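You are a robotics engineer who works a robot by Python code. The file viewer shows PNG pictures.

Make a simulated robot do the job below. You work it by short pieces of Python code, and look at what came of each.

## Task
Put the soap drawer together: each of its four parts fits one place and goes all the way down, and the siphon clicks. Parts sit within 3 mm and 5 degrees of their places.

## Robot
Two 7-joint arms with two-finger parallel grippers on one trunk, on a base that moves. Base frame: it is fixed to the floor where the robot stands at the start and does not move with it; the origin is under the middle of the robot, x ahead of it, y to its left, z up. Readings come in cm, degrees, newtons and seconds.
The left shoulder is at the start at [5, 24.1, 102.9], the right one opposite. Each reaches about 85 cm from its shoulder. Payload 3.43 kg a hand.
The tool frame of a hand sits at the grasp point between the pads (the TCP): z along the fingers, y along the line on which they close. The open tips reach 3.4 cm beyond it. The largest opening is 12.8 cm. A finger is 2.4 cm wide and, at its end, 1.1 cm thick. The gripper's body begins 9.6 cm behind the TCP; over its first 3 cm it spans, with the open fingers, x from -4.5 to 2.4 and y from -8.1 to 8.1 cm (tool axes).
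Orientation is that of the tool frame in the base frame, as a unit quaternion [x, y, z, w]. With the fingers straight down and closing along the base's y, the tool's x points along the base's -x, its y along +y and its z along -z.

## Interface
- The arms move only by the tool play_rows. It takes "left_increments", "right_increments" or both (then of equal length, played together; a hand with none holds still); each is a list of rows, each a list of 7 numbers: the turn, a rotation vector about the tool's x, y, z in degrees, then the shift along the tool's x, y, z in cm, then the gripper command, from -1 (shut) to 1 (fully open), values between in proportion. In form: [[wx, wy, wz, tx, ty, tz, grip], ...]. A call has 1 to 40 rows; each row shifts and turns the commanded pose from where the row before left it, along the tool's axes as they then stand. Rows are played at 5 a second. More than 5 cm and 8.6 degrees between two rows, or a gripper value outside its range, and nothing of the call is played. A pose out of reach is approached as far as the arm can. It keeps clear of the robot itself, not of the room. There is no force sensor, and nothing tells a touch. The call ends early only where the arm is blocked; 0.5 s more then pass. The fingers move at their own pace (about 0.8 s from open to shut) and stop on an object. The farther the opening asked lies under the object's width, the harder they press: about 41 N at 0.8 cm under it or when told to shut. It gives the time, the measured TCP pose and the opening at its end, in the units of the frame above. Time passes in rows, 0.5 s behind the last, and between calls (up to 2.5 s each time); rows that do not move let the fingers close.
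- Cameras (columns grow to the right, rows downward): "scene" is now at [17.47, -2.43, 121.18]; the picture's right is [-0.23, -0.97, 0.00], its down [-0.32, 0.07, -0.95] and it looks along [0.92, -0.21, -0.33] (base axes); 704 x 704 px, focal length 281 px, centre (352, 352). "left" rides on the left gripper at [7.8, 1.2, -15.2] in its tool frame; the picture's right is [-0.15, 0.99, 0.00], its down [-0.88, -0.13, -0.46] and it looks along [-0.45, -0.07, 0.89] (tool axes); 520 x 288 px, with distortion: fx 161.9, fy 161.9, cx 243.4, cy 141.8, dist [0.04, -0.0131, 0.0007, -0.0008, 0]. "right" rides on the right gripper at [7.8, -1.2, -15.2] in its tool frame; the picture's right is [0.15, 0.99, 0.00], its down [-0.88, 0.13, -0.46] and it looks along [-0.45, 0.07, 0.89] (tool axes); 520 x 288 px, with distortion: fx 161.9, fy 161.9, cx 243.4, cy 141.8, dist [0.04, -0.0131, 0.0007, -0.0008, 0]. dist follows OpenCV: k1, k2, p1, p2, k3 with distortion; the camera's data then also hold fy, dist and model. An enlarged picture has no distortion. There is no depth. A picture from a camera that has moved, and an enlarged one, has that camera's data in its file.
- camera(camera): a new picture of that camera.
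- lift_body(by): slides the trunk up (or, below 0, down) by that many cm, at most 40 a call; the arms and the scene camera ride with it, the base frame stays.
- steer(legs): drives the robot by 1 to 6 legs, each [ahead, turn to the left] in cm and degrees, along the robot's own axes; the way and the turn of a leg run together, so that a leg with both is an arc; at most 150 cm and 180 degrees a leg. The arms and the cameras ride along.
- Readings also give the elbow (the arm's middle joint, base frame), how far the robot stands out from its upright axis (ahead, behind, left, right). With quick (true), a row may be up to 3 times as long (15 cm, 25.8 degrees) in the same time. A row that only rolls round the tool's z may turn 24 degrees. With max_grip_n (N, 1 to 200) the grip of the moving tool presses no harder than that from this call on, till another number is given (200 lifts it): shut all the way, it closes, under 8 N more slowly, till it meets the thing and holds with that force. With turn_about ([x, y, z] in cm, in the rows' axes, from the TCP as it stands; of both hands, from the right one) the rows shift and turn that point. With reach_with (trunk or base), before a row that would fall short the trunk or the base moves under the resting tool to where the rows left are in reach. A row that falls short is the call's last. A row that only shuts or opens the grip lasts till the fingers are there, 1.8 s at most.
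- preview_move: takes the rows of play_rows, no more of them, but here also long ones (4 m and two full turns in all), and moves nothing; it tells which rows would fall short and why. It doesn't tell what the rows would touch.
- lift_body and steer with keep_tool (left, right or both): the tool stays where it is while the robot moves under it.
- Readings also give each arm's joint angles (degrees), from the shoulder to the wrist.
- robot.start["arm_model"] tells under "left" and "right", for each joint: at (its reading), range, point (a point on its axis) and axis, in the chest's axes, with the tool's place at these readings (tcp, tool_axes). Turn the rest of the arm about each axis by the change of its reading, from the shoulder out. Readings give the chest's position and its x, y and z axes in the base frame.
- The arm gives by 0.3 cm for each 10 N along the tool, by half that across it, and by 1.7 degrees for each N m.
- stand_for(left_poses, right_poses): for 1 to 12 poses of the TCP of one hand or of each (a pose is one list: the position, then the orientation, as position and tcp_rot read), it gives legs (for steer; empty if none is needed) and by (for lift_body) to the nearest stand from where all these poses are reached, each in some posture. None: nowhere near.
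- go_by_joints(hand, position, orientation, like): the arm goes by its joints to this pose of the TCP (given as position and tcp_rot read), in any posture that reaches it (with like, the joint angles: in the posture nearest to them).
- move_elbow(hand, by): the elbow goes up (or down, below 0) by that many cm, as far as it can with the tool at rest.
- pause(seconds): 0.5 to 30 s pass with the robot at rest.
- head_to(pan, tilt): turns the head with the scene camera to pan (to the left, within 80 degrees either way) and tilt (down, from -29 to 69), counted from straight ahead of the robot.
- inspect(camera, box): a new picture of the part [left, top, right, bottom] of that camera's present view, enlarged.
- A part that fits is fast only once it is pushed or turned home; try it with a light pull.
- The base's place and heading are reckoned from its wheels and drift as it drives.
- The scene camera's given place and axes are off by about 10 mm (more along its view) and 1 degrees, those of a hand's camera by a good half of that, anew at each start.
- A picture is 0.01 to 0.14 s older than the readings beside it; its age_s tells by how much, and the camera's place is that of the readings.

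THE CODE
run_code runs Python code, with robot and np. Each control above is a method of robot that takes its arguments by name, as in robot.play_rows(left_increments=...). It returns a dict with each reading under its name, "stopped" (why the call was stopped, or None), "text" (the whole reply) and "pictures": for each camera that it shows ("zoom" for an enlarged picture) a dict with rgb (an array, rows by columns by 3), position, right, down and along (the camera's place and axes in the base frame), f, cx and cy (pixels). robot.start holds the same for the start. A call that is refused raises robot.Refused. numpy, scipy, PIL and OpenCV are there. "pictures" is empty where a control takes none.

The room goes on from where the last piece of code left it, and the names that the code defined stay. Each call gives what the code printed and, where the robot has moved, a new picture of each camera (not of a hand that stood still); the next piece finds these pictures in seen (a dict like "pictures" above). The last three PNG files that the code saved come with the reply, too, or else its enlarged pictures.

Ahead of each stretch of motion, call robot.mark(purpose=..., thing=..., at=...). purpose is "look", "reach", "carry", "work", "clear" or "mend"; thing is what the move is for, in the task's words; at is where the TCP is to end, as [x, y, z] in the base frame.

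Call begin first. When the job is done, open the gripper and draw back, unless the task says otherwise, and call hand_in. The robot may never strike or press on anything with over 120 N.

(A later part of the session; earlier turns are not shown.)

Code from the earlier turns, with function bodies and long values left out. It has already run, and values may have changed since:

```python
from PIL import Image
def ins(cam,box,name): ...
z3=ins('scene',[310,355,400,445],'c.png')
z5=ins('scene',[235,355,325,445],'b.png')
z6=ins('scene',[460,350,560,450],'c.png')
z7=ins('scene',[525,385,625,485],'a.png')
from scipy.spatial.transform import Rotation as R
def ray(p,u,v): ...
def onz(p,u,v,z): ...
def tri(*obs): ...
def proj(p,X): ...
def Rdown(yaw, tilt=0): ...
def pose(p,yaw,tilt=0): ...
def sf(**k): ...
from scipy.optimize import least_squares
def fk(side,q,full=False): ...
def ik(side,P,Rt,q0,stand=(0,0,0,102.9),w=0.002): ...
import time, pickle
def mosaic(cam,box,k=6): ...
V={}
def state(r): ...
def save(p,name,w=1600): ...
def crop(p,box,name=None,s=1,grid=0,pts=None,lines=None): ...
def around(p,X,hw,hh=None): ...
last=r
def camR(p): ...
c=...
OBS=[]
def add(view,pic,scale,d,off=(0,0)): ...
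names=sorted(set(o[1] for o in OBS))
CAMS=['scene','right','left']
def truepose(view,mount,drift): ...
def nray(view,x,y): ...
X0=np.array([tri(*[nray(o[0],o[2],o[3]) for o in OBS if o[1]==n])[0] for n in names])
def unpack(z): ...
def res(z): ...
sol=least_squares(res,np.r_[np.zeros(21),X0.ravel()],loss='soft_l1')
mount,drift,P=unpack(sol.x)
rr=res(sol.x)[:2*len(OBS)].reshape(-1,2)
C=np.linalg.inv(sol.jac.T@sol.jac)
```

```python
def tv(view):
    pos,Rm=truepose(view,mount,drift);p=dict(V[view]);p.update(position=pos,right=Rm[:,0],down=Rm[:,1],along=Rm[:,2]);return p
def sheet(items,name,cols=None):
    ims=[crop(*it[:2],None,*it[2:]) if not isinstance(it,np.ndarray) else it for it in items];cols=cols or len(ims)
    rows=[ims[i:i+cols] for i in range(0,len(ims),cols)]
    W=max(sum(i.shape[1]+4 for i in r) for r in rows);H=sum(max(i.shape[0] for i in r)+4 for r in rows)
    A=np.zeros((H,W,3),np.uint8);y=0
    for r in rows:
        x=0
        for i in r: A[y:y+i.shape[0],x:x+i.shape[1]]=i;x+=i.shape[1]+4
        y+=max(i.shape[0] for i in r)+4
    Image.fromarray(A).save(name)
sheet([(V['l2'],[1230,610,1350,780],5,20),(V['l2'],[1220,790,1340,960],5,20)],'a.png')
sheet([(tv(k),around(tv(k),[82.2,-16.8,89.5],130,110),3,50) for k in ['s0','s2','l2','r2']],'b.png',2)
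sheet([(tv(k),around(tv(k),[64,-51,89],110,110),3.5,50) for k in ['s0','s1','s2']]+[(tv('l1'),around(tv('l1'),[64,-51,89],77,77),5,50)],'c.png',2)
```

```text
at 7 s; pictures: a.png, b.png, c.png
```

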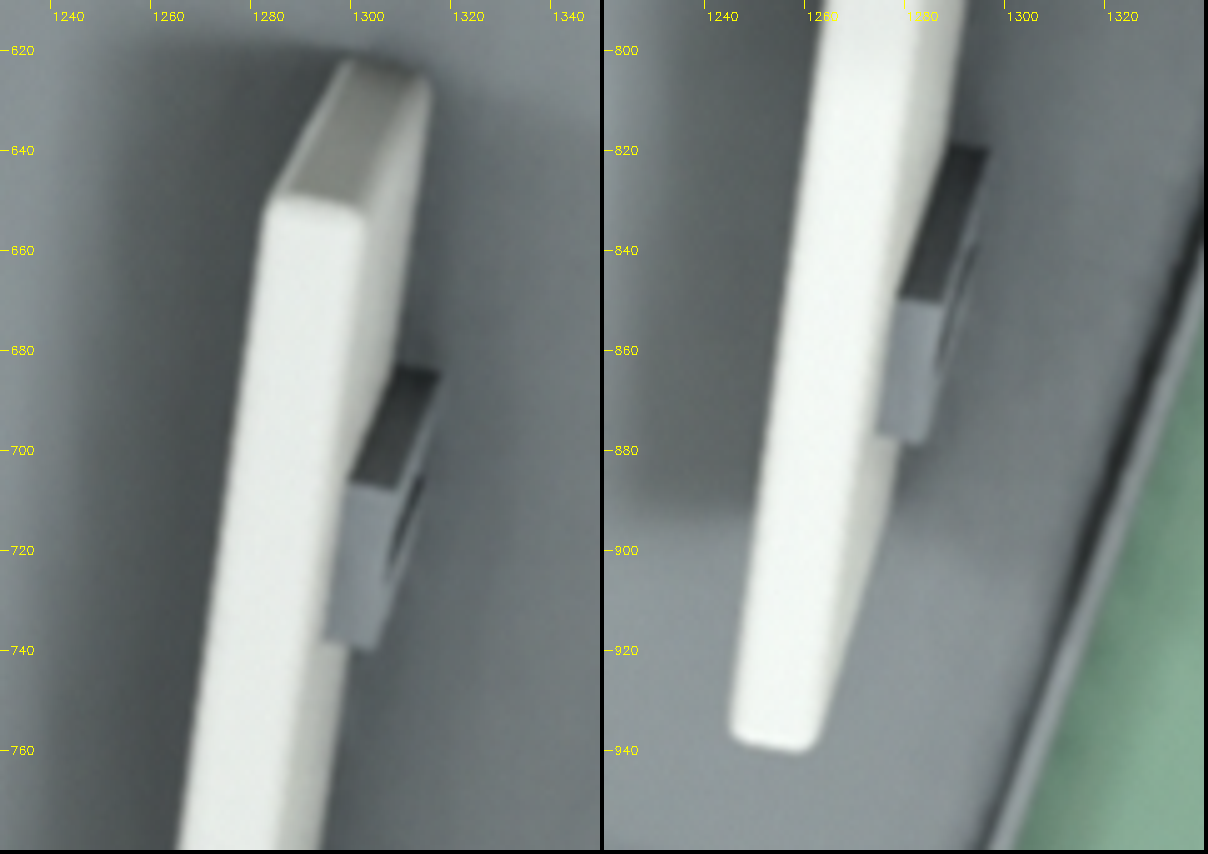

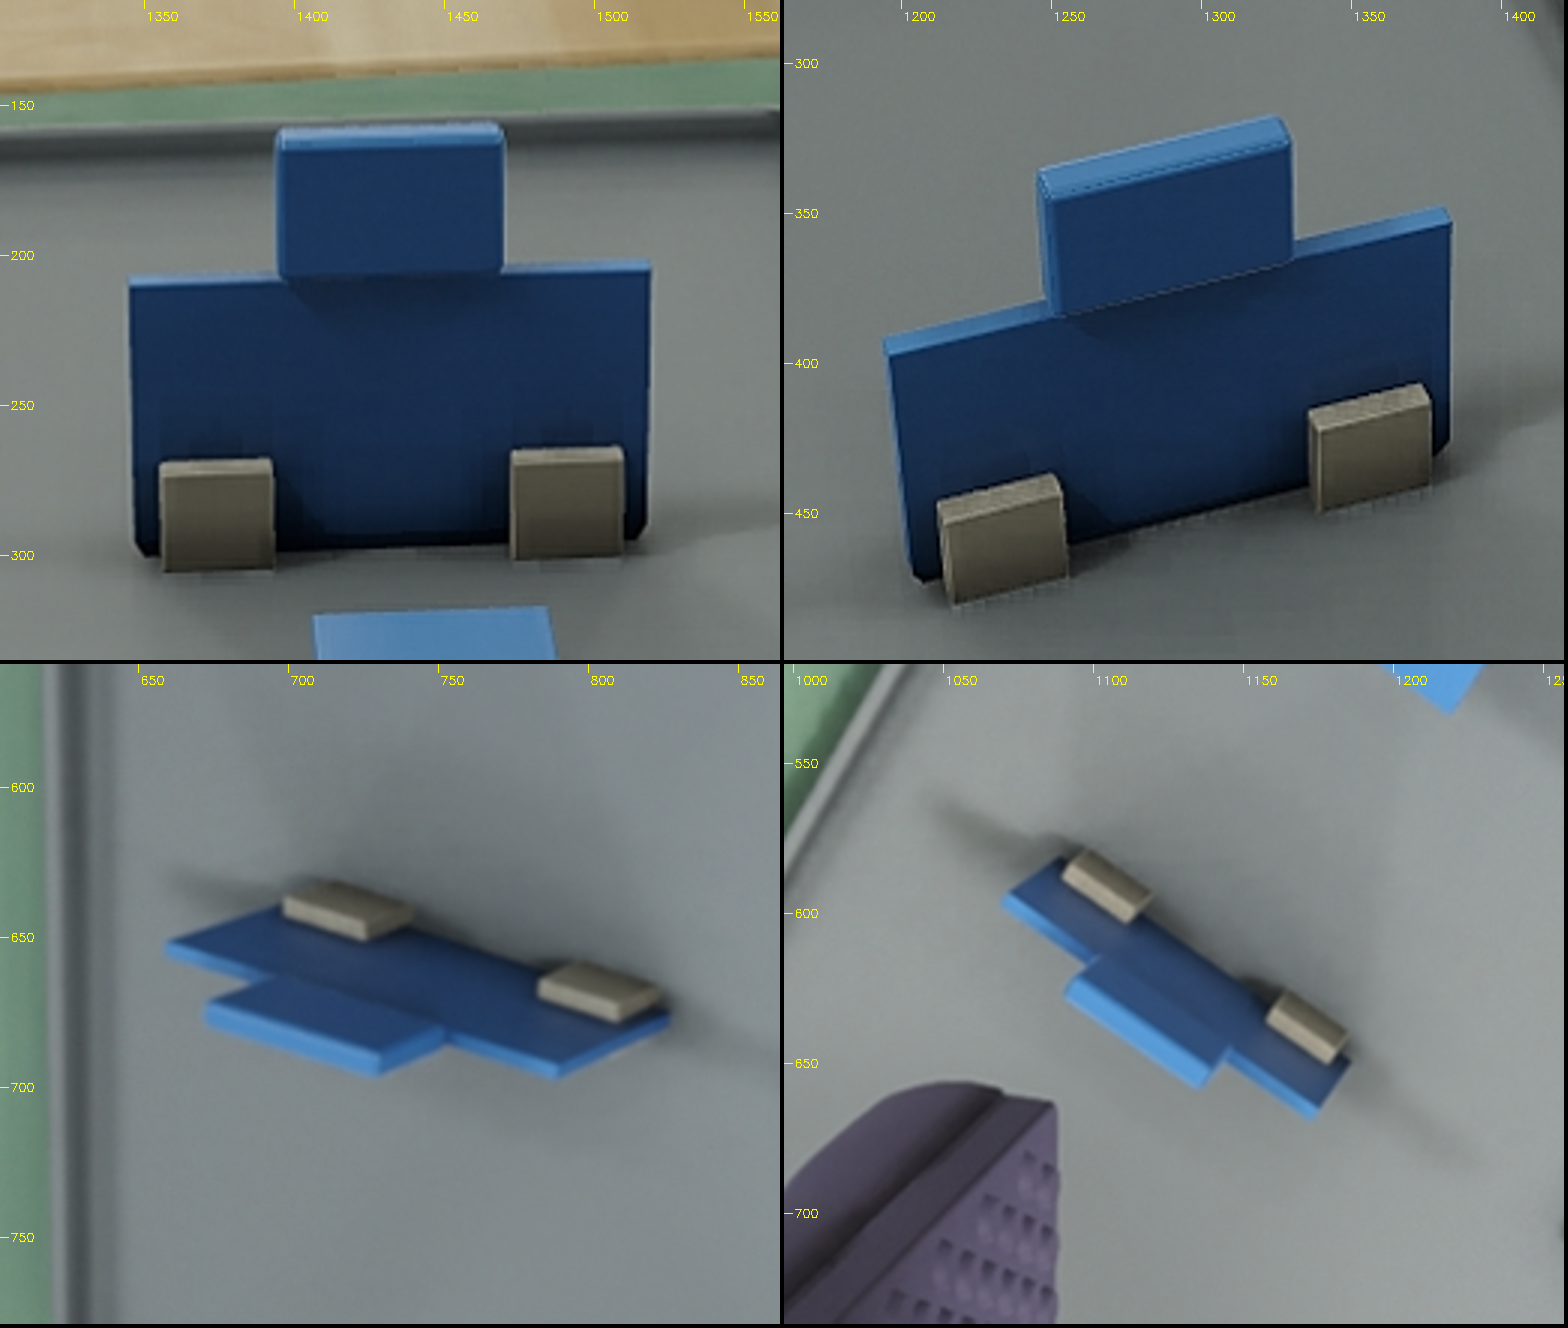

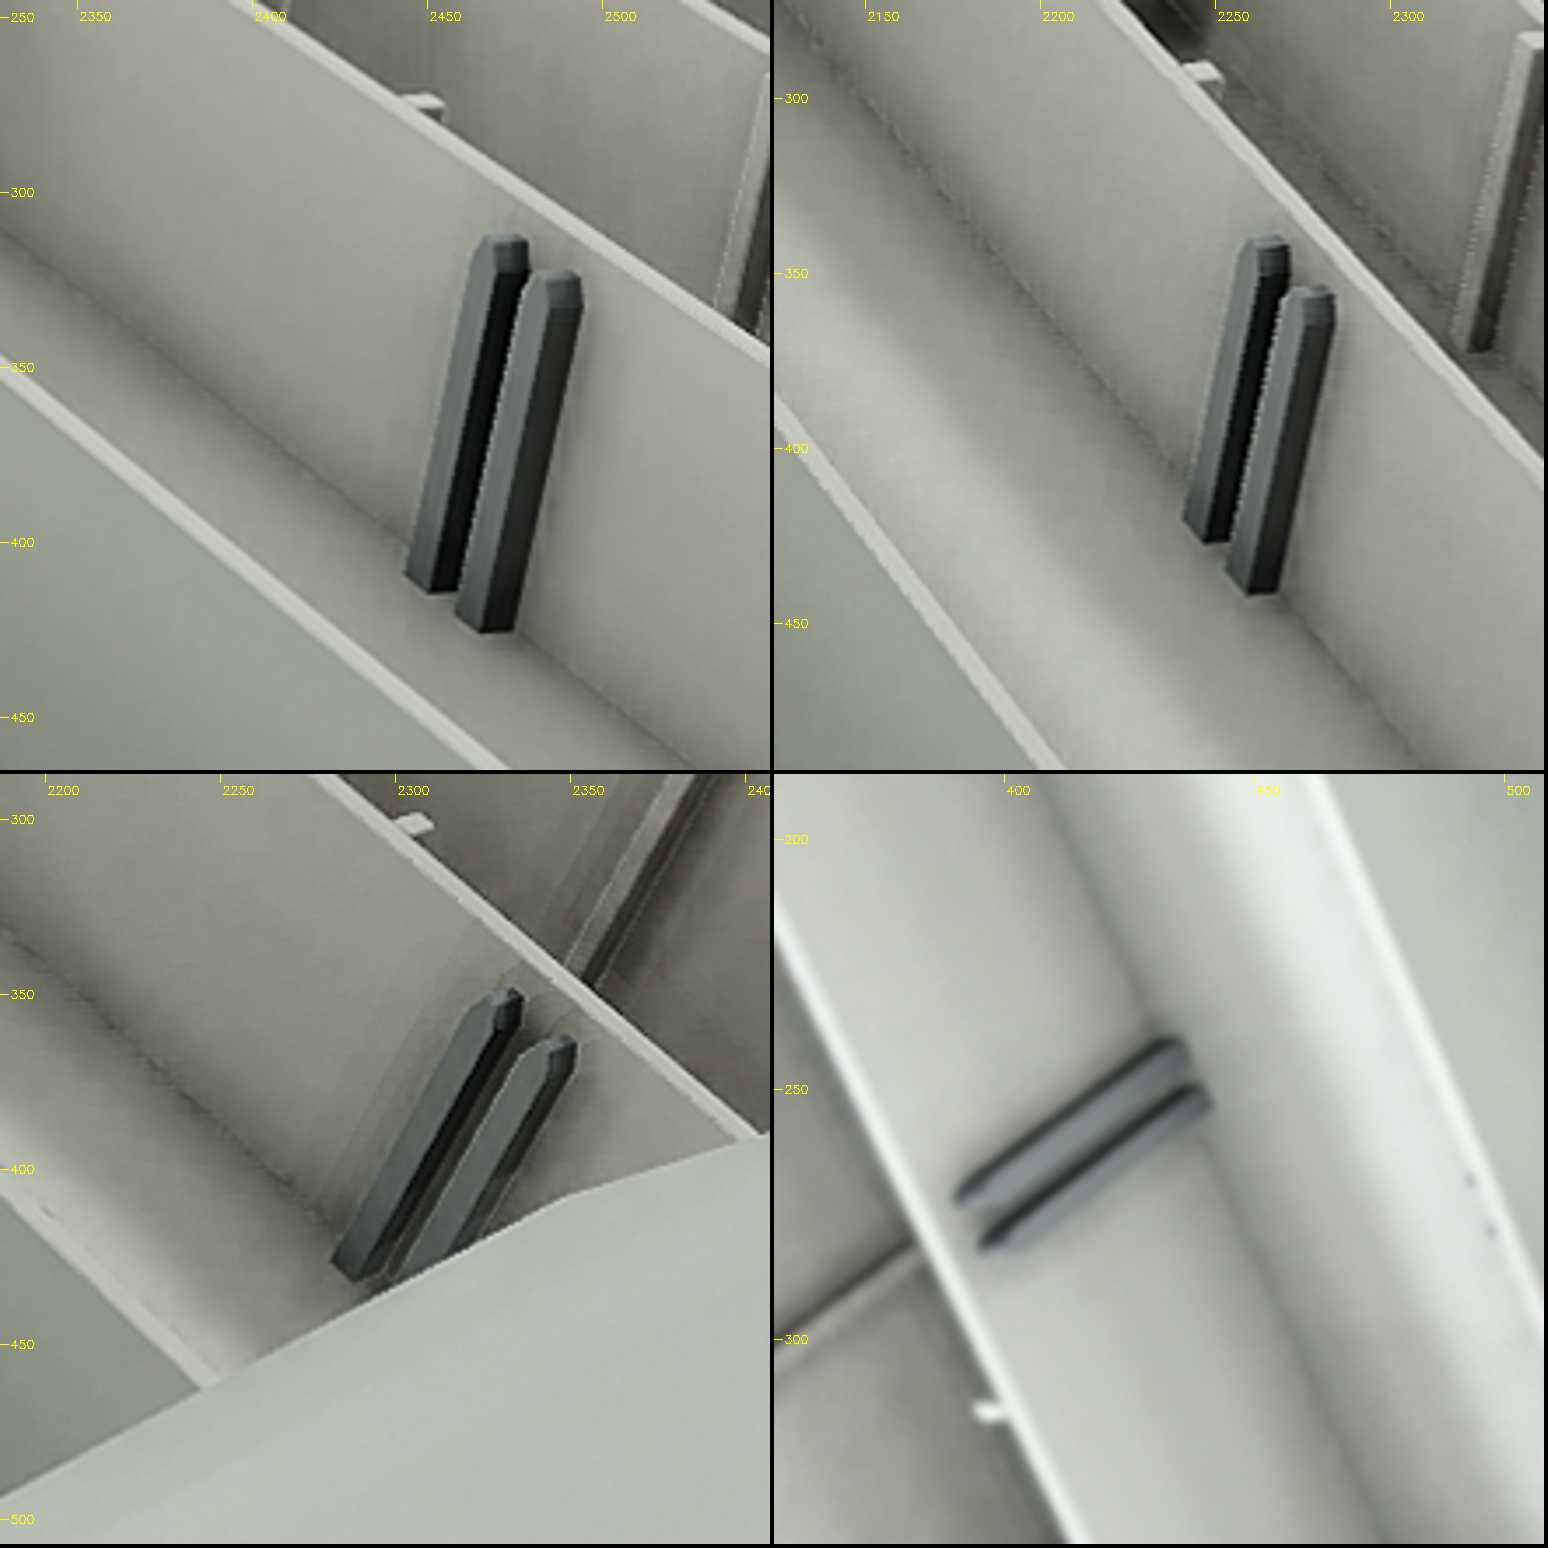

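```python
src=r'''
import numpy as np,cv2
from scipy.spatial.transform import Rotation as R
from scipy.optimize import least_squares
from scipy.ndimage import map_coordinates
def nomR(side):
    s=1 if side=='right' else -1
    a=np.array([-.4503,.068*s,.8903]);r=np.array([.1479*s,.989,0]);a/=np.linalg.norm(a);r-=a*(r@a);r/=np.linalg.norm(r)
    return np.stack([r,np.cross(a,r),a],1)
NOMT={'right':np.array([7.8,-1.2,-15.24]),'left':np.array([7.8,1.2,-15.24])}
def rv(d): return R.from_rotvec(np.radians(d)).as_matrix()
def Rz(a): return rv([0,0,a])
def givenR(p): return R.from_matrix(np.stack([p['right'],p['down'],p['along']],1)).as_matrix()
def toolpose(p,side='right'):
    Rt=givenR(p)@nomR(side).T
    return np.array(p['position'])-Rt@NOMT[side],Rt
def g6(Q,n): return np.array([Q.get(n+'.'+k,0.) for k in ('x','y','z','a','b','c')])
def campose(Q,v):
    p=V[v]
    if '_R' not in p: p['_R']=givenR(p)
    m=g6(Q,'m_'+p['cam']);e=g6(Q,'e_'+v);Rc=p['_R']
    pos=p['position']+Rc@m[:3]+e[:3];Rc=rv(e[3:])@Rc@rv(m[3:])
    if v[1:] in('0','1'):
        d=g6(Q,'drift');Rd=Rz(d[5]);pos=Rd@pos+d[:3];Rc=Rd@Rc
    return pos,Rc
def objpose(Q,inst,v):
    g=g6(Q,inst);Ro=Rz(g[5])@rv([g[3],g[4],0])
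    if inst.startswith('h_'):   # held: pose given in the hand frame (x,y as the base's at yaw 0, z up)
        vv='r'+v[1:];P,Rt=toolpose(V[vv]);e=g6(Q,'e_'+vv)
        P=V[vv]['position']+e[:3]+rv(e[3:])@(P-V[vv]['position']);Rt=rv(e[3:])@Rt
        H=Rt@np.diag([-1.,1,-1]);return P+H@g[:3],H@Ro
    return g[:3],Ro
def box(x0,x1,y0,y1,z0,z1,use='tvb',rad=0): return dict(k='box',lo=np.array([min(x0,x1),min(y0,y1),z0]),hi=np.array([max(x0,x1),max(y0,y1),z1]),use=use,rad=rad)
def cyl(x,y,r,z0,z1,use='tvb',solid=True): return dict(k='cyl',c=np.array([x,y]),r=r,z0=z0,z1=z1,use=use,solid=solid)
def seg(a,b): return dict(k='seg',a=np.array(a,float),b=np.array(b,float))
EB=[(ax,i,j) for ax in range(3) for i in (0,1) for j in (0,1)]
def edgepts(pr,eid,t,C):
    """points (object frame) on edge eid of a primitive; C: camera in the object frame"""
    if pr['k']=='seg': return pr['a']+np.outer(t,pr['b']-pr['a'])
    if pr['k']=='box':
        ax,i,j=EB[eid];o=[k for k in range(3) if k!=ax];lh=[pr['lo'],pr['hi']]
        X=np.zeros((len(t),3));X[:,ax]=lh[0][ax]+t*(lh[1][ax]-lh[0][ax]);X[:,o[0]]=lh[i][o[0]];X[:,o[1]]=lh[j][o[1]]
        if pr['rad']:
            s=np.array([2*i-1,2*j-1.]);c=X[0,o]-s*pr['rad'];d=C[o]-c;d/=np.linalg.norm(d);n=np.array([-d[1],d[0]])
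            if n@s<0:n=-n
            X[:,o]=c+n*pr['rad']
        return X
    if eid<2:
        a=t*2*np.pi;return np.c_[pr['c'][0]+pr['r']*np.cos(a),pr['c'][1]+pr['r']*np.sin(a),np.full(len(t),pr['z1'] if eid==0 else pr['z0'])]
    d=C[:2]-pr['c'];a=np.arctan2(d[1],d[0])+(1 if eid==2 else -1)*np.arccos(min(1,pr['r']/np.linalg.norm(d)))
    return np.c_[np.full(len(t),pr['c'][0]+pr['r']*np.cos(a)),np.full(len(t),pr['c'][1]+pr['r']*np.sin(a)),pr['z0']+t*(pr['z1']-pr['z0'])]
def edgelist(pr,C):
    if pr['k']=='seg': return [0]
    if pr['k']=='cyl': return [e for e,u in enumerate('tbvv') if u in pr['use']]
    out=[]
    for e,(ax,i,j) in enumerate(EB):
        u='v' if ax==2 else ('t' if j==1 else 'b')
        if u not in pr['use']: continue
        o=[k for k in range(3) if k!=ax];lh=[pr['lo'],pr['hi']]
        f1=(C[o[0]]-lh[i][o[0]])*(2*i-1)>0;f2=(C[o[1]]-lh[j][o[1]])*(2*j-1)>0
        if not(f1 or f2): continue
        if pr['rad'] and f1 and f2: continue
        out.append(e)
    return out
def hidden(prims,X,C,grow=-.012,skip=None):
    D=C-X;L=np.linalg.norm(D,axis=1);D=D/L[:,None];h=np.zeros(len(X),bool)
    for k,pr in enumerate(prims):
        if pr['k']=='box':
            if k==skip: continue
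            with np.errstate(all='ignore'):
                t0=(pr['lo']-grow-X)/D;t1=(pr['hi']+grow-X)/D
            tn=np.nanmax(np.minimum(t0,t1),1);tf=np.nanmin(np.maximum(t0,t1),1)
            h|=(tf>np.maximum(tn,0))&(tn<L)
        elif pr['k']=='cyl' and pr['solid']:
            q=X[:,:2]-pr['c'];a=(D[:,:2]**2).sum(1)+1e-12;b=(q*D[:,:2]).sum(1);c=(q**2).sum(1)-(pr['r']+grow)**2;di=b*b-a*c
            s=np.sqrt(np.maximum(di,0));z0=(pr['z0']-grow-X[:,2])/D[:,2];z1=(pr['z1']+grow-X[:,2])/D[:,2]
            tn=np.maximum((-b-s)/a,np.minimum(z0,z1));tf=np.minimum((-b+s)/a,np.maximum(z0,z1))
            h|=(di>0)&(tf>np.maximum(tn,0))
    return h
def buried(prims,X,k):
    h=np.zeros(len(X),bool)
    for j,pr in enumerate(prims):
        if j!=k and pr['k']=='box': h|=((X>pr['lo']-.02)&(X<pr['hi']+.02)).all(1)
    return h
def gripper(w):
    return [box(-1.25,1.25,s*w/2,s*(w/2+1.15),-2,3.45) for s in(1,-1)]+[box(-1.3,1.3,s*w/2,s*(w/2+1.7),-10,0.5) for s in(1,-1)]+[box(-4.5,2.6,-8.3,8.3,-12.6,-9.4)]
def pix(p,c): return c[:,:2]/c[:,2:]*p['f']+[p['cx'],p['cy']]
def model(Q,inst): return MODELS[inst.split('_')[1]](Q)
def samples(Q,v,inst,step=7):
    p=V[v];pos,Rc=campose(Q,v);o,Ro=objpose(Q,inst,v);prims=model(Q,inst);C=(pos-o)@Ro;out=[]
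    H,W=p['rgb'].shape[:2]
    tocam=lambda X:(X@Ro.T+o-pos)@Rc
    occ=[]
    for side in('right','left'):
        k=side[0]+v[1:]
        if k in V and (p['cam']==side or (side=='right' and v[1:] not in('0','1'))):
            P,Rt=toolpose(V[k],side)
            if v[1:] in('0','1') or side=='left':
                Rt=Rc@rv(g6(Q,'m_'+side)[3:]).T@nomR(side).T;P=pos-Rt@nomR(side)@g6(Q,'m_'+side)[:3]-Rt@NOMT[side]
            occ.append((gripper(V[k]['st'][side+'_gripper_width']),P,Rt,.15))
    for other in SEE.get(v,[]):
        if other!=inst: occ.append((model(Q,other),*objpose(Q,other,v),.05))
    for k,pr in enumerate(prims):
        for e in edgelist(pr,C):
            c=tocam(edgepts(pr,e,np.linspace(0,1,9),C))
            if (c[:,2]<3).any(): continue
            ln=np.linalg.norm(np.diff(pix(p,c),axis=0),axis=1).sum()
            if ln<9: continue
            m=0 if(pr['k']=='cyl' and e<2) else min(.45,max(3.5/ln,(pr.get('rad',0)*1.5+.0)/max(1e-6,np.linalg.norm(c[0]-c[-1]))))
            t=np.linspace(m,1-m,int(np.clip(ln/step,2,40)));X=edgepts(pr,e,t,C)
            ok=~hidden(prims,X,C,skip=k)&~buried(prims,X,k)
            Xw=X@Ro.T+o
            for pp,P,Rt,gr in occ: ok&=~hidden(pp,(Xw-P)@Rt,(pos-P)@Rt,gr)
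            u=pix(p,tocam(X));d=pix(p,tocam(edgepts(pr,e,t+1e-3,C)))-u;d/=np.linalg.norm(d,axis=1)[:,None]+1e-12
            ok&=(u[:,0]>10)&(u[:,1]>10)&(u[:,0]<W-10)&(u[:,1]<H-10)
            if 'mask' in p and ok.any(): ok&=p['mask'][np.clip(u[:,1].astype(int),0,H-1),np.clip(u[:,0].astype(int),0,W-1)]
            if ok.any(): out.append(dict(v=v,inst=inst,k=k,e=e,t=t[ok],u=u[ok],d=d[ok]))
    return out
def measure(Q,v,inst,w=3,gmin=3.5):
    p=V[v]
    if '_f' not in p: p['_f']=cv2.GaussianBlur(p['rgb'].astype(np.float32),(0,0),.6)
    S=samples(Q,v,inst);out=[]
    if not S: return out
    from scipy.spatial import cKDTree
    for s in S:
        n=np.c_[-s['d'][:,1],s['d'][:,0]];off=np.arange(-w-1,w+1.01,.25);al=np.array([-2,-1,0,1,2.])
        G=s['u'][:,None,None]+off[None,:,None,None]*n[:,None,None]+al[None,None,:,None]*s['d'][:,None,None]-.5
        I=np.stack([map_coordinates(p['_f'][...,c],[G[...,1],G[...,0]],order=1,mode='nearest').mean(2) for c in range(3)],-1)
        g=np.sqrt(((I[:,4:]-I[:,:-4])**2).mean(-1));oo=off[2:-2]
        pk=(g[:,1:-1]>g[:,:-2])&(g[:,1:-1]>=g[:,2:])
        sc=np.where(pk,g[:,1:-1]*np.exp(-.5*(oo[1:-1]/(.6*w))**2),0);j=sc.argmax(1)+1;i=np.arange(len(j))
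        ok=(sc.max(1)>0)&(g[i,j]>gmin)&(I.sum(-1).min(1)>3)
        de=.5*(g[i,j-1]-g[i,j+1])/(g[i,j-1]-2*g[i,j]+g[i,j+1]-1e-9);o_=oo[j]+.25*np.clip(de,-1,1)
        if ok.sum()>=max(1,.3*len(ok)):
            wt=np.clip(g[i,j]/12,.3,1)[ok]/np.sqrt(max(1,ok.sum()/6))
            out.append(dict(v=v,inst=inst,k=s['k'],e=s['e'],t=s['t'][ok],m=(s['u']+o_[:,None]*n)[ok],n=n[ok],w=wt))
    return out
def edgeres(Q,Ms,raw=False):
    r=[];cache={};mc={}
    for s in Ms:
        key=(s['v'],s['inst'])
        if key not in cache:
            pos,Rc=campose(Q,s['v']);o,Ro=objpose(Q,s['inst'],s['v'])
            if s['inst'] not in mc: mc[s['inst']]=model(Q,s['inst'])
            cache[key]=(Ro.T@Rc,(o-pos)@Rc,(pos-o)@Ro)
        A,b,C=cache[key]
        u=pix(V[s['v']],edgepts(mc[s['inst']][s['k']],s['e'],s['t'],C)@A+b)
        r.append(((u-s['m'])*s['n']).sum(1)*(1 if raw else s['w']))
    return np.concatenate(r) if r else np.zeros(0)
def fit(Q,pairs,free,ws=(3,2,1.5),sig=.5,verbose=True,extra=None):
    """free: name -> (prior mean or None, sigma)"""
    N=list(free);mu=np.array([Q.get(n,0.) if free[n][0] is None else free[n][0] for n in N]);sg=np.array([free[n][1] for n in N])
    for w in ws:
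        G={pr:measure(Q,*pr,w=w) for pr in pairs};G={k:g for k,g in G.items() if g}
        for it in range(3):
            Hs=np.diag(1/sg**2);x=np.array([Q.get(n,0.) for n in N]);bs=-(x-mu)/sg**2
            for (v,inst),Ms in G.items():
                r=edgeres(Q,Ms)/sig;raw=edgeres(Q,Ms,True);wt=1/(1+(raw/(.35*w))**2)
                pre={'m_'+V[v]['cam'],'e_'+v,inst,inst.split('_')[1]}|({'drift'} if v[1:] in('0','1') else set())|({'e_r'+v[1:]} if inst[0]=='h' else set())
                idx=[i for i,n in enumerate(N) if n.split('.')[0] in pre];J=[]
                if not idx: continue
                for i in idx:
                    Q2=dict(Q);Q2[N[i]]=Q.get(N[i],0.)+1e-3;J.append((edgeres(Q2,Ms)/sig-r)/1e-3)
                J=np.array(J).T;Hs[np.ix_(idx,idx)]+=J.T@(J*wt[:,None]);bs[idx]-=J.T@(r*wt)
            if extra is not None:
                r=extra(Q);J=[]
                for n in N:
                    Q2=dict(Q);Q2[n]=Q.get(n,0.)+1e-3;J.append((extra(Q2)-r)/1e-3)
                J=np.array(J).T;Hs+=J.T@J;bs-=J.T@r
            dx=np.linalg.solve(Hs,bs)
            for n,a in zip(N,x+dx): Q[n]=float(a)
    SD=dict(zip(N,np.sqrt(np.diag(np.linalg.inv(Hs)))))
    if verbose: print('; '.join('%s/%s n%d %.2f'%(v,i,len(edgeres(Q,Ms)),np.median(np.abs(edgeres(Q,Ms,True)))) for (v,i),Ms in G.items()))
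    return SD
'''
open('fitlib.py','w').write(src);exec(src)
def m_drawer(Q):
    q=lambda n:Q['drawer.'+n];L,W,H,t=q('L'),q('W'),q('H'),q('t')
    # origin: middle of the front face's top edge; x to the back, y left, z up
    B=[box(0,t,-W/2,W/2,-H,0,'tv'),box(L-t,L,-W/2,W/2,-H,0,'tv'),box(t,L-t,W/2-t,W/2,-H,0,'t'),box(t,L-t,-W/2,-W/2+t,-H,0,'t'),
       box(t,L-t,q('y1')-t/2,q('y1')+t/2,-H,0,'t'),box(t,L-t,q('y2')-t/2,q('y2')+t/2,-H,0,'t'),box(0,L,-W/2,W/2,-H,-H+.2,'')]
    if Q.get('detail'):
        for ya,s in((q('y1')+t/2,1),(W/2-t,-1)):
            for sx in(1,-1):
                B+=[box(q('gx')+sx*q('gg')/2,q('gx')+sx*(q('gg')/2+q('gw')),ya,ya+s*q('gd'),-H+.21,q('gz')-.35,'v'),box(q('gx')+sx*(q('gg')/2+.05),q('gx')+sx*(q('gg')/2+q('gw')-.05),ya,ya+s*(q('gd')-.05),q('gz')-.34,q('gz'),'')]
        for ya,s in((q('y1')-t/2,-1),(q('y2')+t/2,1)): B.append(box(q('rx')-q('rw')/2,q('rx')+q('rw')/2,ya,ya+s*q('rd'),-H+.21,q('rz'),'tv'))
        B.append(cyl(q('px'),q('py'),q('pr'),-H+.21,q('pz'),'v'))
        for s in(1,-1):
            B+=[box(-q('k1'),-q('k0'),q('kc')+s*q('ky')-q('kw')/2,q('kc')+s*q('ky')+q('kw')/2,q('kb'),q('kz')-.25,'vb'),box(-q('k0')+.03,0,q('kc')+s*q('ky')-q('kn')/2,q('kc')+s*q('ky')+q('kn')/2,q('kb'),q('kz'),'')]
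    return B
def m_div(Q):
    q=lambda n:Q['div.'+n] # origin: middle of the plate's top
    return [box(-q('t')/2,q('t')/2,-q('W')/2,q('W')/2,-q('H')+.25,0,'tv'),box(-q('ht')/2,q('ht')/2,-q('hw')/2,q('hw')/2,0,q('hh'),'tv',.1),seg([0-q('t')/4,-1.8,-q('H')],[-q('t')/4,1.8,-q('H')])]
def m_siph(Q):
    q=lambda n:Q['siph.'+n] # origin: on the plate's top over the tube; x toward the tongue
    return [box(q('x0'),q('x1'),-q('W')/2,q('W')/2,-q('t'),0,'tvb'),box(q('x1'),q('x2'),-q('tw')/2,q('tw')/2,q('tz')-q('tt'),q('tz'),'tvb'),
      box(q('hx')-q('hl')/2,q('hx')+q('hl')/2,-q('ht')/2,q('ht')/2,0,q('hh'),'tv',.12),cyl(0,0,q('r'),-q('H'),-q('t'),'vb')]
def m_lid(Q):
    q=lambda n:Q['lid.'+n] # origin: middle of the plate's top; x along the length
    return [box(-q('L')/2,q('L')/2,-q('W')/2,q('W')/2,-q('t'),0,'t'),cyl(q('cx'),0,q('r'),0.03,q('h'),'tv'),box(-q('pl')/2,q('pl')/2,-q('pw')/2,q('pw')/2,-q('H'),-q('t')-.03,'')]
def m_panel(Q):
    q=lambda n:Q['panel.'+n] # origin: middle of the top; x toward the back (channels), y along the length
    B=[box(-q('t')/2,q('t')/2,-q('L')/2,q('L')/2,-q('H'),0,'tvb',.2)]
    for s in(1,-1): B.append(box(q('t')/2,q('t')/2+q('cd'),q('cc')+s*q('cy')-q('cw')/2,q('cc')+s*q('cy')+q('cw')/2,q('cb'),q('cz'),'tvb'))
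    return B
MODELS=dict(drawer=m_drawer,div=m_div,siph=m_siph,lid=m_lid,panel=m_panel)
Q={}
def setq(pre,**k):
    for n,v in k.items(): Q[pre+'.'+n]=float(v)
for c in CAMS: setq('m_'+c,**dict(zip('xyzabc',mount[c])))
setq('drift',x=drift[0],y=drift[1],c=drift[2])
setq('drawer',L=23.9,W=18.1,H=5.0,t=.2,y1=1.25,y2=-4.05)
setq('w_drawer',x=52.03,y=-52.66,z=90.76,c=-6.1)
setq('div',t=.4,W=7.3,H=4.3,ht=.6,hw=3.1,hh=2.2);setq('w_div',x=82.35,y=-16.85,z=90.42,c=-8.7)
setq('siph',x0=-2.7,x1=4.0,W=4.65,t=.25,x2=8.5,tw=3.0,tz=-.06,tt=.2,hx=0,hl=3,ht=1,hh=2.2,r=1.05,H=3.55);setq('w_siph',x=65.6,y=-14.2,z=89.61,c=-8.7)
setq('lid',L=14.75,W=5.35,t=.2,cx=0,r=1.95,h=1.5,pl=14,pw=4.6,H=.75);setq('w_lid',x=82.82,y=.73,z=86.81,c=81.2)
print([onz(tv('l2'),u,v,92.7) for u,v in [(1293,650),(1254,940)]],[onz(tv('s2'),u*2705/1600,v*2705/1600,92.7) for u,v in [(189,537),(160,262)]])
print(tri((tv('l2'),1293,650),(tv('s2'),189*2705/1600,537*2705/1600),(tv('r2'),1357*1958/1600,628*1958/1600)),tri((tv('l2'),1254,940),(tv('s2'),160*2705/1600,262*2705/1600),(tv('r2'),1222*1958/1600,811*1958/1600)))
print([onz(tv('l2'),u,v,91.1) for u,v in [(1309,708),(1304,740),(1287,850),(1284,879)]],[onz(tv('l2'),u,v,86.1) for u,v in [(1318,684),(1297,820)]])
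```

```text
[array([73.5, 16.8, 92.7]), array([93.6 , 16.66, 92.7 ])] [array([73.14, 16.75, 92.7 ]), array([93.22, 16.62, 92.7 ])]
(array([73.58, 16.82, 92.23]), array([0.09, 0.11, 0.05])) (array([93.56, 16.61, 92.39]), array([0.21, 0.11, 0.28]))
[array([77.37, 18.04, 91.1 ]), array([79.49, 18.01, 91.1 ]), array([87.32, 17.89, 91.1 ]), array([89.51, 17.95, 91.1 ])] [array([77.42, 18.04, 86.1 ]), array([87.5 , 17.91, 86.1 ])]
at 7 s; pictures: none, as the robot has not moved
```

```python
setq('panel',t=1.2,L=20,H=6.4,cd=.7,cc=0,cy=5.0,cw=2.2,cb=-6.35,cz=-1.4);setq('w_panel',x=83.5,y=16.72,z=92.45,c=89.4)
ALL=['w_drawer','w_div','w_siph','w_lid','w_panel']
SEE={v:list(ALL) for v in V}
m=np.ones(V['s2']['rgb'].shape[:2],np.uint8);cv2.fillPoly(m,[(np.array([[560,961],[1090,425],[1260,298],[1380,238],[1530,186],[1600,172],[1600,961]])*2705/1600).astype(np.int32)],0);V['s2']['mask']=m>0
def overlay(v,insts,X=None,hw=150,hh=None,s=3,box_=None,local=None):
    p=V[v];pos,Rc=campose(Q,v)
    if box_ is None:
        if X is None:
            o,Ro=objpose(Q,insts[0],v);X=o+Ro@np.array(local if local is not None else [0,0,0.])
        u=pix(p,(np.atleast_2d(X)-pos)@Rc)[0];hh=hh or hw;box_=[int(u[0]-hw),int(u[1]-hh),int(u[0]+hw),int(u[1]+hh)]
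    a=crop(p,box_,None,s,50 if s>=2 else 100)
    for inst in insts:
        for sm in samples(Q,v,inst,step=5):
            for u in sm['u']:
                cv2.circle(a,(int(((u[0]-box_[0])*s-.5)*16),int(((u[1]-box_[1])*s-.5)*16)),14,(255,0,0),-1,cv2.LINE_AA,4)
    cv2.putText(a,v,(5,a.shape[0]-8),0,.7,(255,255,0),2)
    return a
def F_mount(c,s=1): return {'m_%s.%s'%(c,k):(0,sg*s) for k,sg in zip('xyzabc',[.6,.6,1,.6,.6,.6] if c=='scene' else [.35,.35,.5,.35,.35,.35])}
def F_view(v,sp=.015,sr=.015): return {'e_%s.%s'%(v,k):(0,sp if k in 'xyz' else sr) for k in 'xyzabc'}
def F_pose(i,ks='xyzc',s=1): return {i+'.'+k:(None,s*(1 if k in 'xyz' else 3)) for k in ks}
def F_dims(o,ks,s=.3): return {o+'.'+k:(None,s) for k in ks.split()}
def show(pre,SD=None): print(pre,' '.join('%s=%.3f'%(k.split('.')[1],v)+('(%.2f)'%SD[k] if SD and k in SD else '') for k,v in Q.items() if k.startswith(pre+'.')))
views=list(V)
free={}
for c in CAMS: free.update(F_mount(c))
for v in views: free.update(F_view(v))
free.update({'drift.x':(0,.5),'drift.y':(0,.5),'drift.c':(0,.5)})
for i in ALL: free.update(F_pose(i))
DIMS={'drawer':'L W H t y1 y2','div':'t W H ht hw hh','siph':'x0 x1 W t x2 tw tz hx hl ht hh r H','lid':'L W cx r h','panel':'t L H cd cc cy cw cb cz'}
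for o,ks in DIMS.items(): free.update(F_dims(o,ks))
t0=time.time()
SD=fit(Q,[(v,i) for v in views for i in ALL],free,ws=(4,3,2,1.5));print(time.time()-t0)
for pre in ['m_scene','m_right','m_left','drift']+ALL+list(DIMS): show(pre,SD)
sheet([overlay(v,['w_siph'],hw=130,s=2) for v in ['s0','s1','s2','r1','r2','l2']],'a.png',3)
sheet([overlay(v,['w_div'],hw=130,s=2) for v in ['s0','s1','s2','r1','r2','l2']],'b.png',3)
sheet([overlay('s1',['w_drawer'],hw=480,hh=340,s=1.6,local=[9,0,-2])],'c.png')
```

```text
s0/w_drawer n528 0.16; s0/w_div n97 0.23; s0/w_siph n181 0.31; s0/w_lid n121 0.17; s0/w_panel n125 0.25; r0/w_drawer n108 0.16; r0/w_siph n16 0.08; l0/w_drawer n151 0.23; l0/w_siph n17 0.29; s1/w_drawer n518 0.13; s1/w_div n85 0.18; s1/w_siph n191 0.23; s1/w_lid n128 0.17; s1/w_panel n123 0.12; r1/w_drawer n161 0.14; r1/w_siph n96 0.33; r1/w_lid n17 0.33; r1/w_panel n6 0.19; l1/w_drawer n395 0.14; l1/w_siph n96 0.29; l1/w_panel n19 0.38; s2/w_drawer n274 0.09; s2/w_div n96 0.24; s2/w_siph n221 0.29; s2/w_lid n149 0.11; s2/w_panel n137 0.15; r2/w_drawer n176 0.10; r2/w_div n46 0.13; r2/w_siph n137 0.27; r2/w_lid n103 0.24; r2/w_panel n93 0.23; l2/w_drawer n103 0.11; l2/w_div n55 0.58; l2/w_siph n141 0.33; l2/w_lid n86 0.15; l2/w_panel n114 0.26
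21.43797254562378
m_scene x=0.169(0.15) y=0.016(0.16) z=1.239(0.11) a=0.695(0.02) b=0.163(0.04) c=0.144(0.02)
m_right x=-0.415(0.13) y=0.248(0.05) z=0.567(0.20) a=0.406(0.03) b=-0.294(0.03) c=-0.258(0.04)
m_left x=-0.090(0.14) y=0.789(0.05) z=0.145(0.19) a=0.173(0.03) b=0.544(0.03) c=0.343(0.04)
drift x=-0.131(0.06) y=0.049(0.03) c=0.215(0.02)
w_drawer x=52.082(0.07) y=-52.587(0.16) z=90.615(0.18) c=-5.897(0.04)
w_div x=82.239(0.06) y=-16.615(0.16) z=90.432(0.18) c=-8.967(0.10)
w_siph x=65.575(0.06) y=-13.995(0.15) z=89.750(0.18) c=-8.875(0.05)
w_lid x=82.769(0.06) y=0.863(0.15) z=86.950(0.19) c=81.017(0.07)
w_panel x=83.338(0.06) y=16.787(0.15) z=92.847(0.18) c=89.466(0.05)
drawer L=24.000(0.02) W=18.026(0.02) H=5.001(0.30) t=0.289(0.00) y1=1.050(0.00) y2=-4.062(0.01)
div t=0.314(0.01) W=7.378(0.01) H=4.243(0.01) ht=0.416(0.03) hw=3.197(0.01) hh=2.208(0.01)
siph x0=-2.677(0.02) x1=4.012(0.02) W=4.652(0.01) t=0.237(0.01) x2=8.555(0.02) tw=2.965(0.01) tz=-0.120(0.01) tt=0.200 hx=0.110(0.02) hl=3.105(0.02) ht=0.954(0.01) hh=2.106(0.01) r=0.839(0.00) H=3.671(0.02)
lid L=14.684(0.01) W=5.404(0.01) t=0.200 cx=0.005(0.01) r=1.890(0.00) h=1.528(0.01) pl=14.000 pw=4.600 H=0.750
panel t=1.182(0.01) L=19.954(0.02) H=6.651(0.02) cd=0.665(0.01) cc=0.138(0.03) cy=4.959(0.01) cw=2.107(0.03) cb=-6.334(0.07) cz=-1.566(0.04)
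at 7 s; pictures: a.png, b.png, c.png
```

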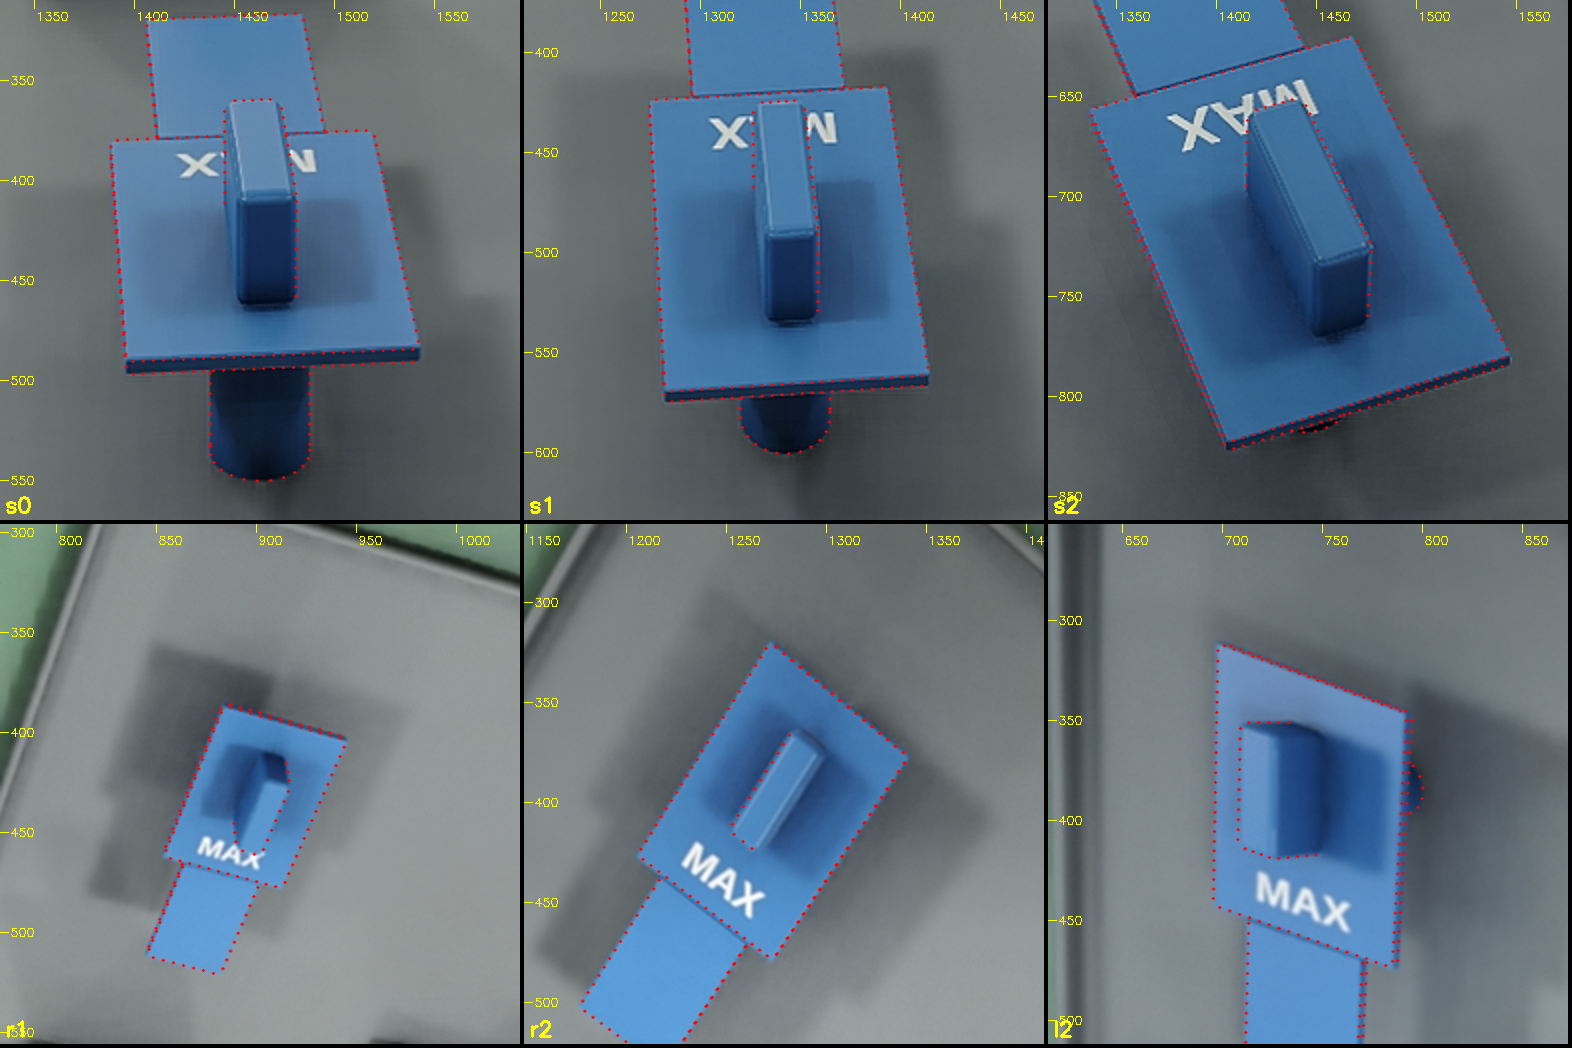

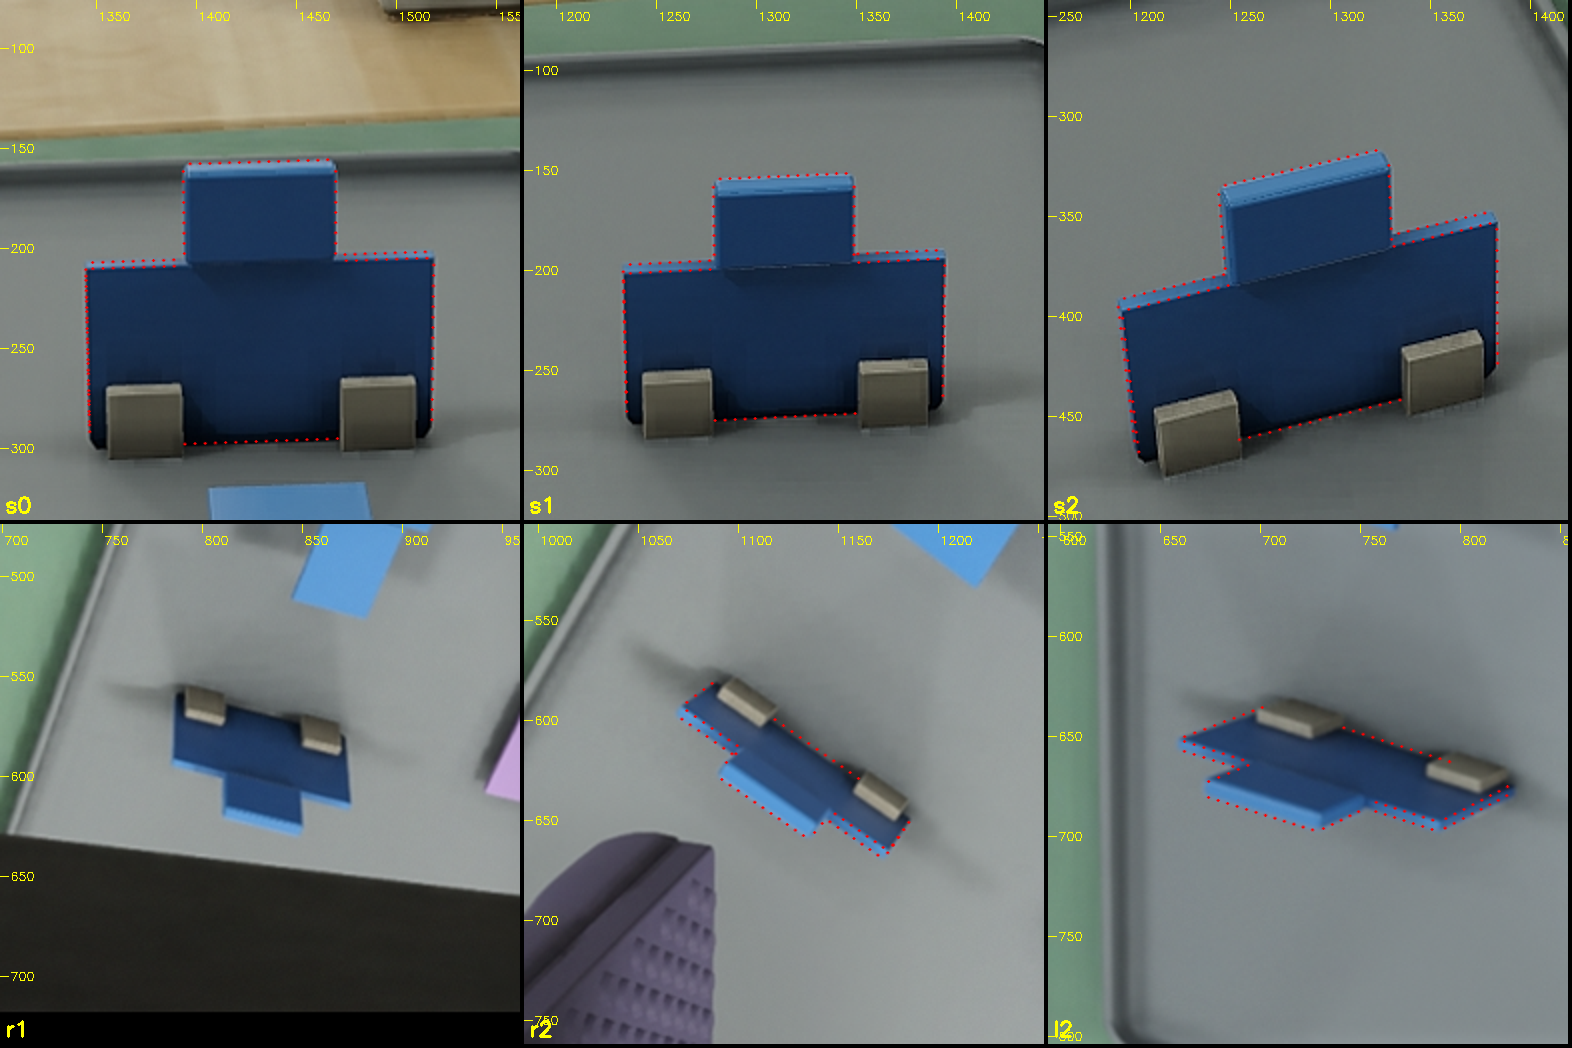

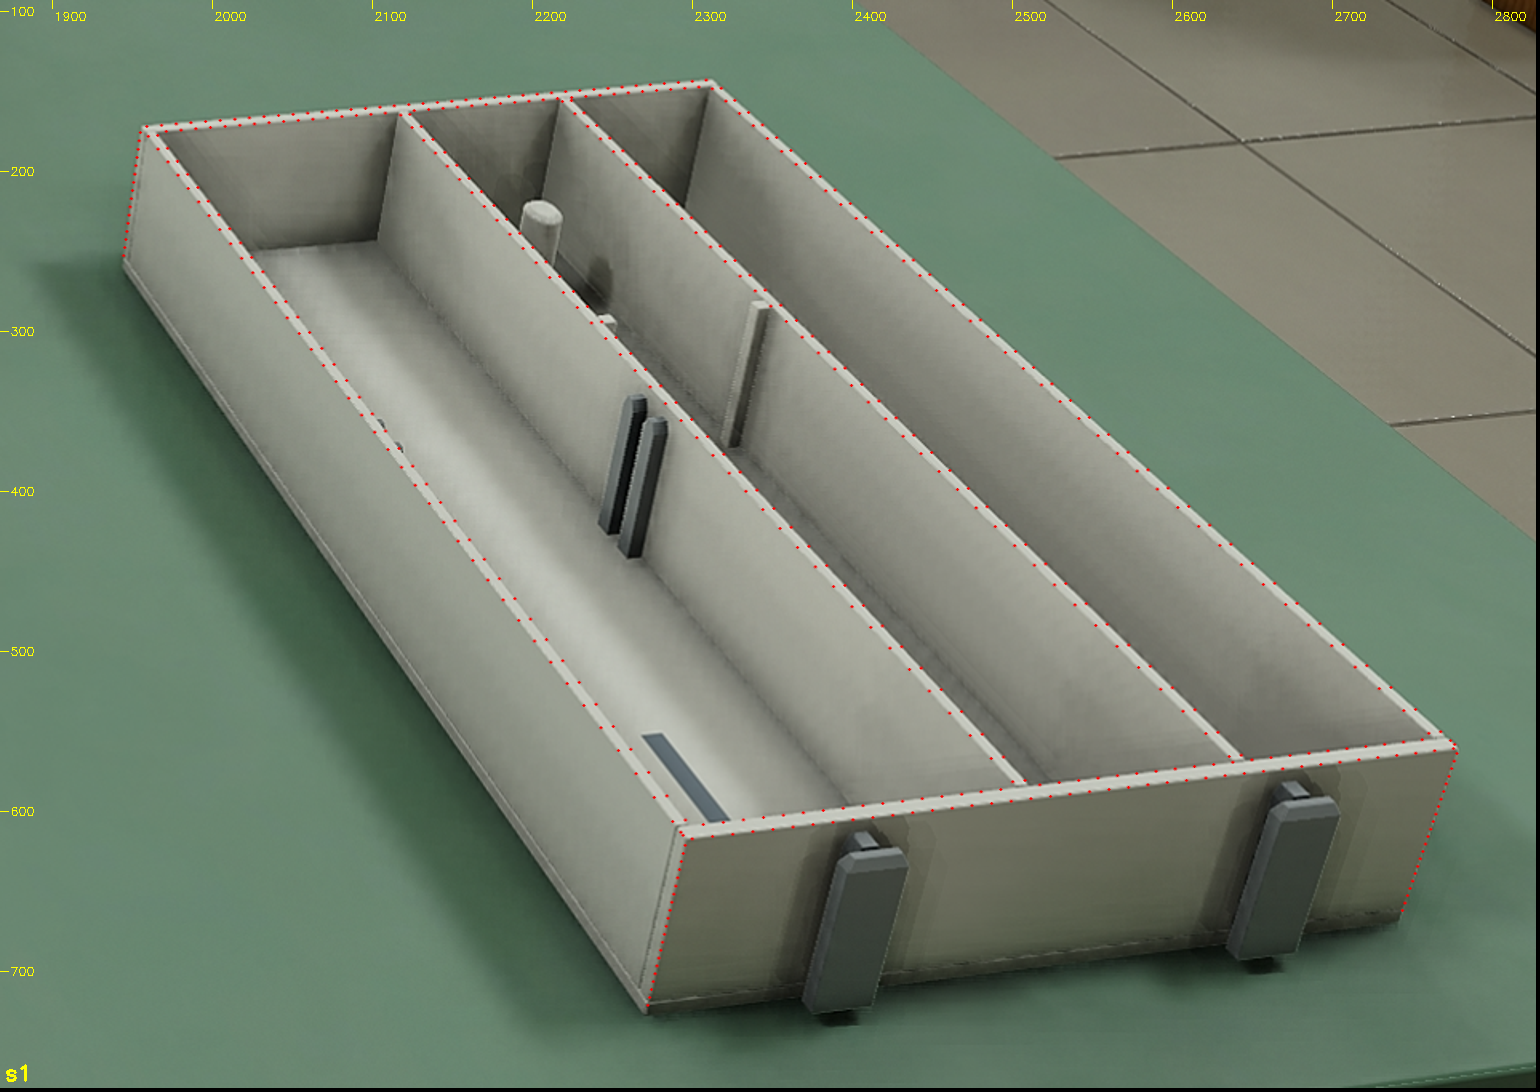

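```python
def tv(v):
    pos,Rm=campose(Q,v);p={k:V[v][k] for k in('f','cx','cy','rgb')};p.update(position=pos,right=Rm[:,0],down=Rm[:,1],along=Rm[:,2]);return p
def loc(inst,X,v=None):
    o,Ro=objpose(Q,inst,v);return (np.array(X)-o)@Ro
def onloc(v,inst,u,w,ax,val):
    o,d=ray(tv(v),u,w);oo,Ro=objpose(Q,inst,v);o=(o-oo)@Ro;d=d@Ro;return o+d*(val-o[ax])/d[ax]
f=lambda u,v:(1831+u/1.6,92+v/1.6)
b=around(tv('s1'),objpose(Q,'w_drawer',0)[0]+objpose(Q,'w_drawer',0)[1]@[9,0,-2],480,340);print(b)
f=lambda u,v:(b[0]+u/1.6,b[1]+v/1.6)
print('post',onloc('s1','w_drawer',*f(543,212),1,-1.5),loc('w_drawer',tri((tv('s1'),*f(543,212)),(tv('r2'),377*1958/1600,65*1958/1600),(tv('s2'),1322*2705/1600,135*2705/1600))[0]))
print('rib',onloc('s1','w_drawer',*f(770,307),1,-3.9),onloc('s1','w_drawer',*f(756,308),2,-.1),onloc('s1','w_drawer',*f(737,446),1,-3.9))
print('guide bottom near',onloc('s1','w_drawer',*f(642,557),1,1.2),[onloc('s1','w_drawer',*f(u,v),2,-4.7) for u,v in[(627,557),(616,546),(604,533),(594,522)]],'top',onloc('s1','w_drawer',*f(664,420),1,1.25))
print('rail',[onloc('s1','w_drawer',*f(u,v),0,-.7) for u,v in[(848,866),(907,862),(812,1013),(873,1007),(1284,816),(1339,811),(1238,960),(1298,953)]])
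sheet([(tv(k),around(tv(k),[51.5,-52.6,88],330,150),2.3,50) for k in ['s0','s1']],'a.png',1)
sheet([(tv('r0'),[240,160,480,290],5,20),(tv('l1'),[180,60,460,140],5,20),(tv('r1'),[220,100,480,210],5,20)],'b.png',1)
```

```text
[1867, 93, 2827, 773]
post [20.5  -1.5  -1.29] [20.49 -1.48 -1.26]
rib [14.67 -3.9  -0.03] [14.76 -3.58 -0.1 ] [14.71 -3.9  -4.61]
guide bottom near [11.39  1.2  -4.56] [array([11.58,  1.46, -4.7 ]), array([11.95,  1.51, -4.7 ]), array([12.4 ,  1.54, -4.7 ]), array([12.78,  1.56, -4.7 ])] top [11.58  1.25 -0.39]
rail [array([-0.7 ,  5.82, -0.38]), array([-0.7 ,  4.47, -0.47]), array([-0.7 ,  5.77, -4.49]), array([-0.7 ,  4.35, -4.54]), array([-0.7 , -4.26, -0.46]), array([-0.7 , -5.57, -0.5 ]), array([-0.7 , -4.28, -4.53]), array([-0.7 , -5.73, -4.55])]
at 7 s; pictures: a.png, b.png
```

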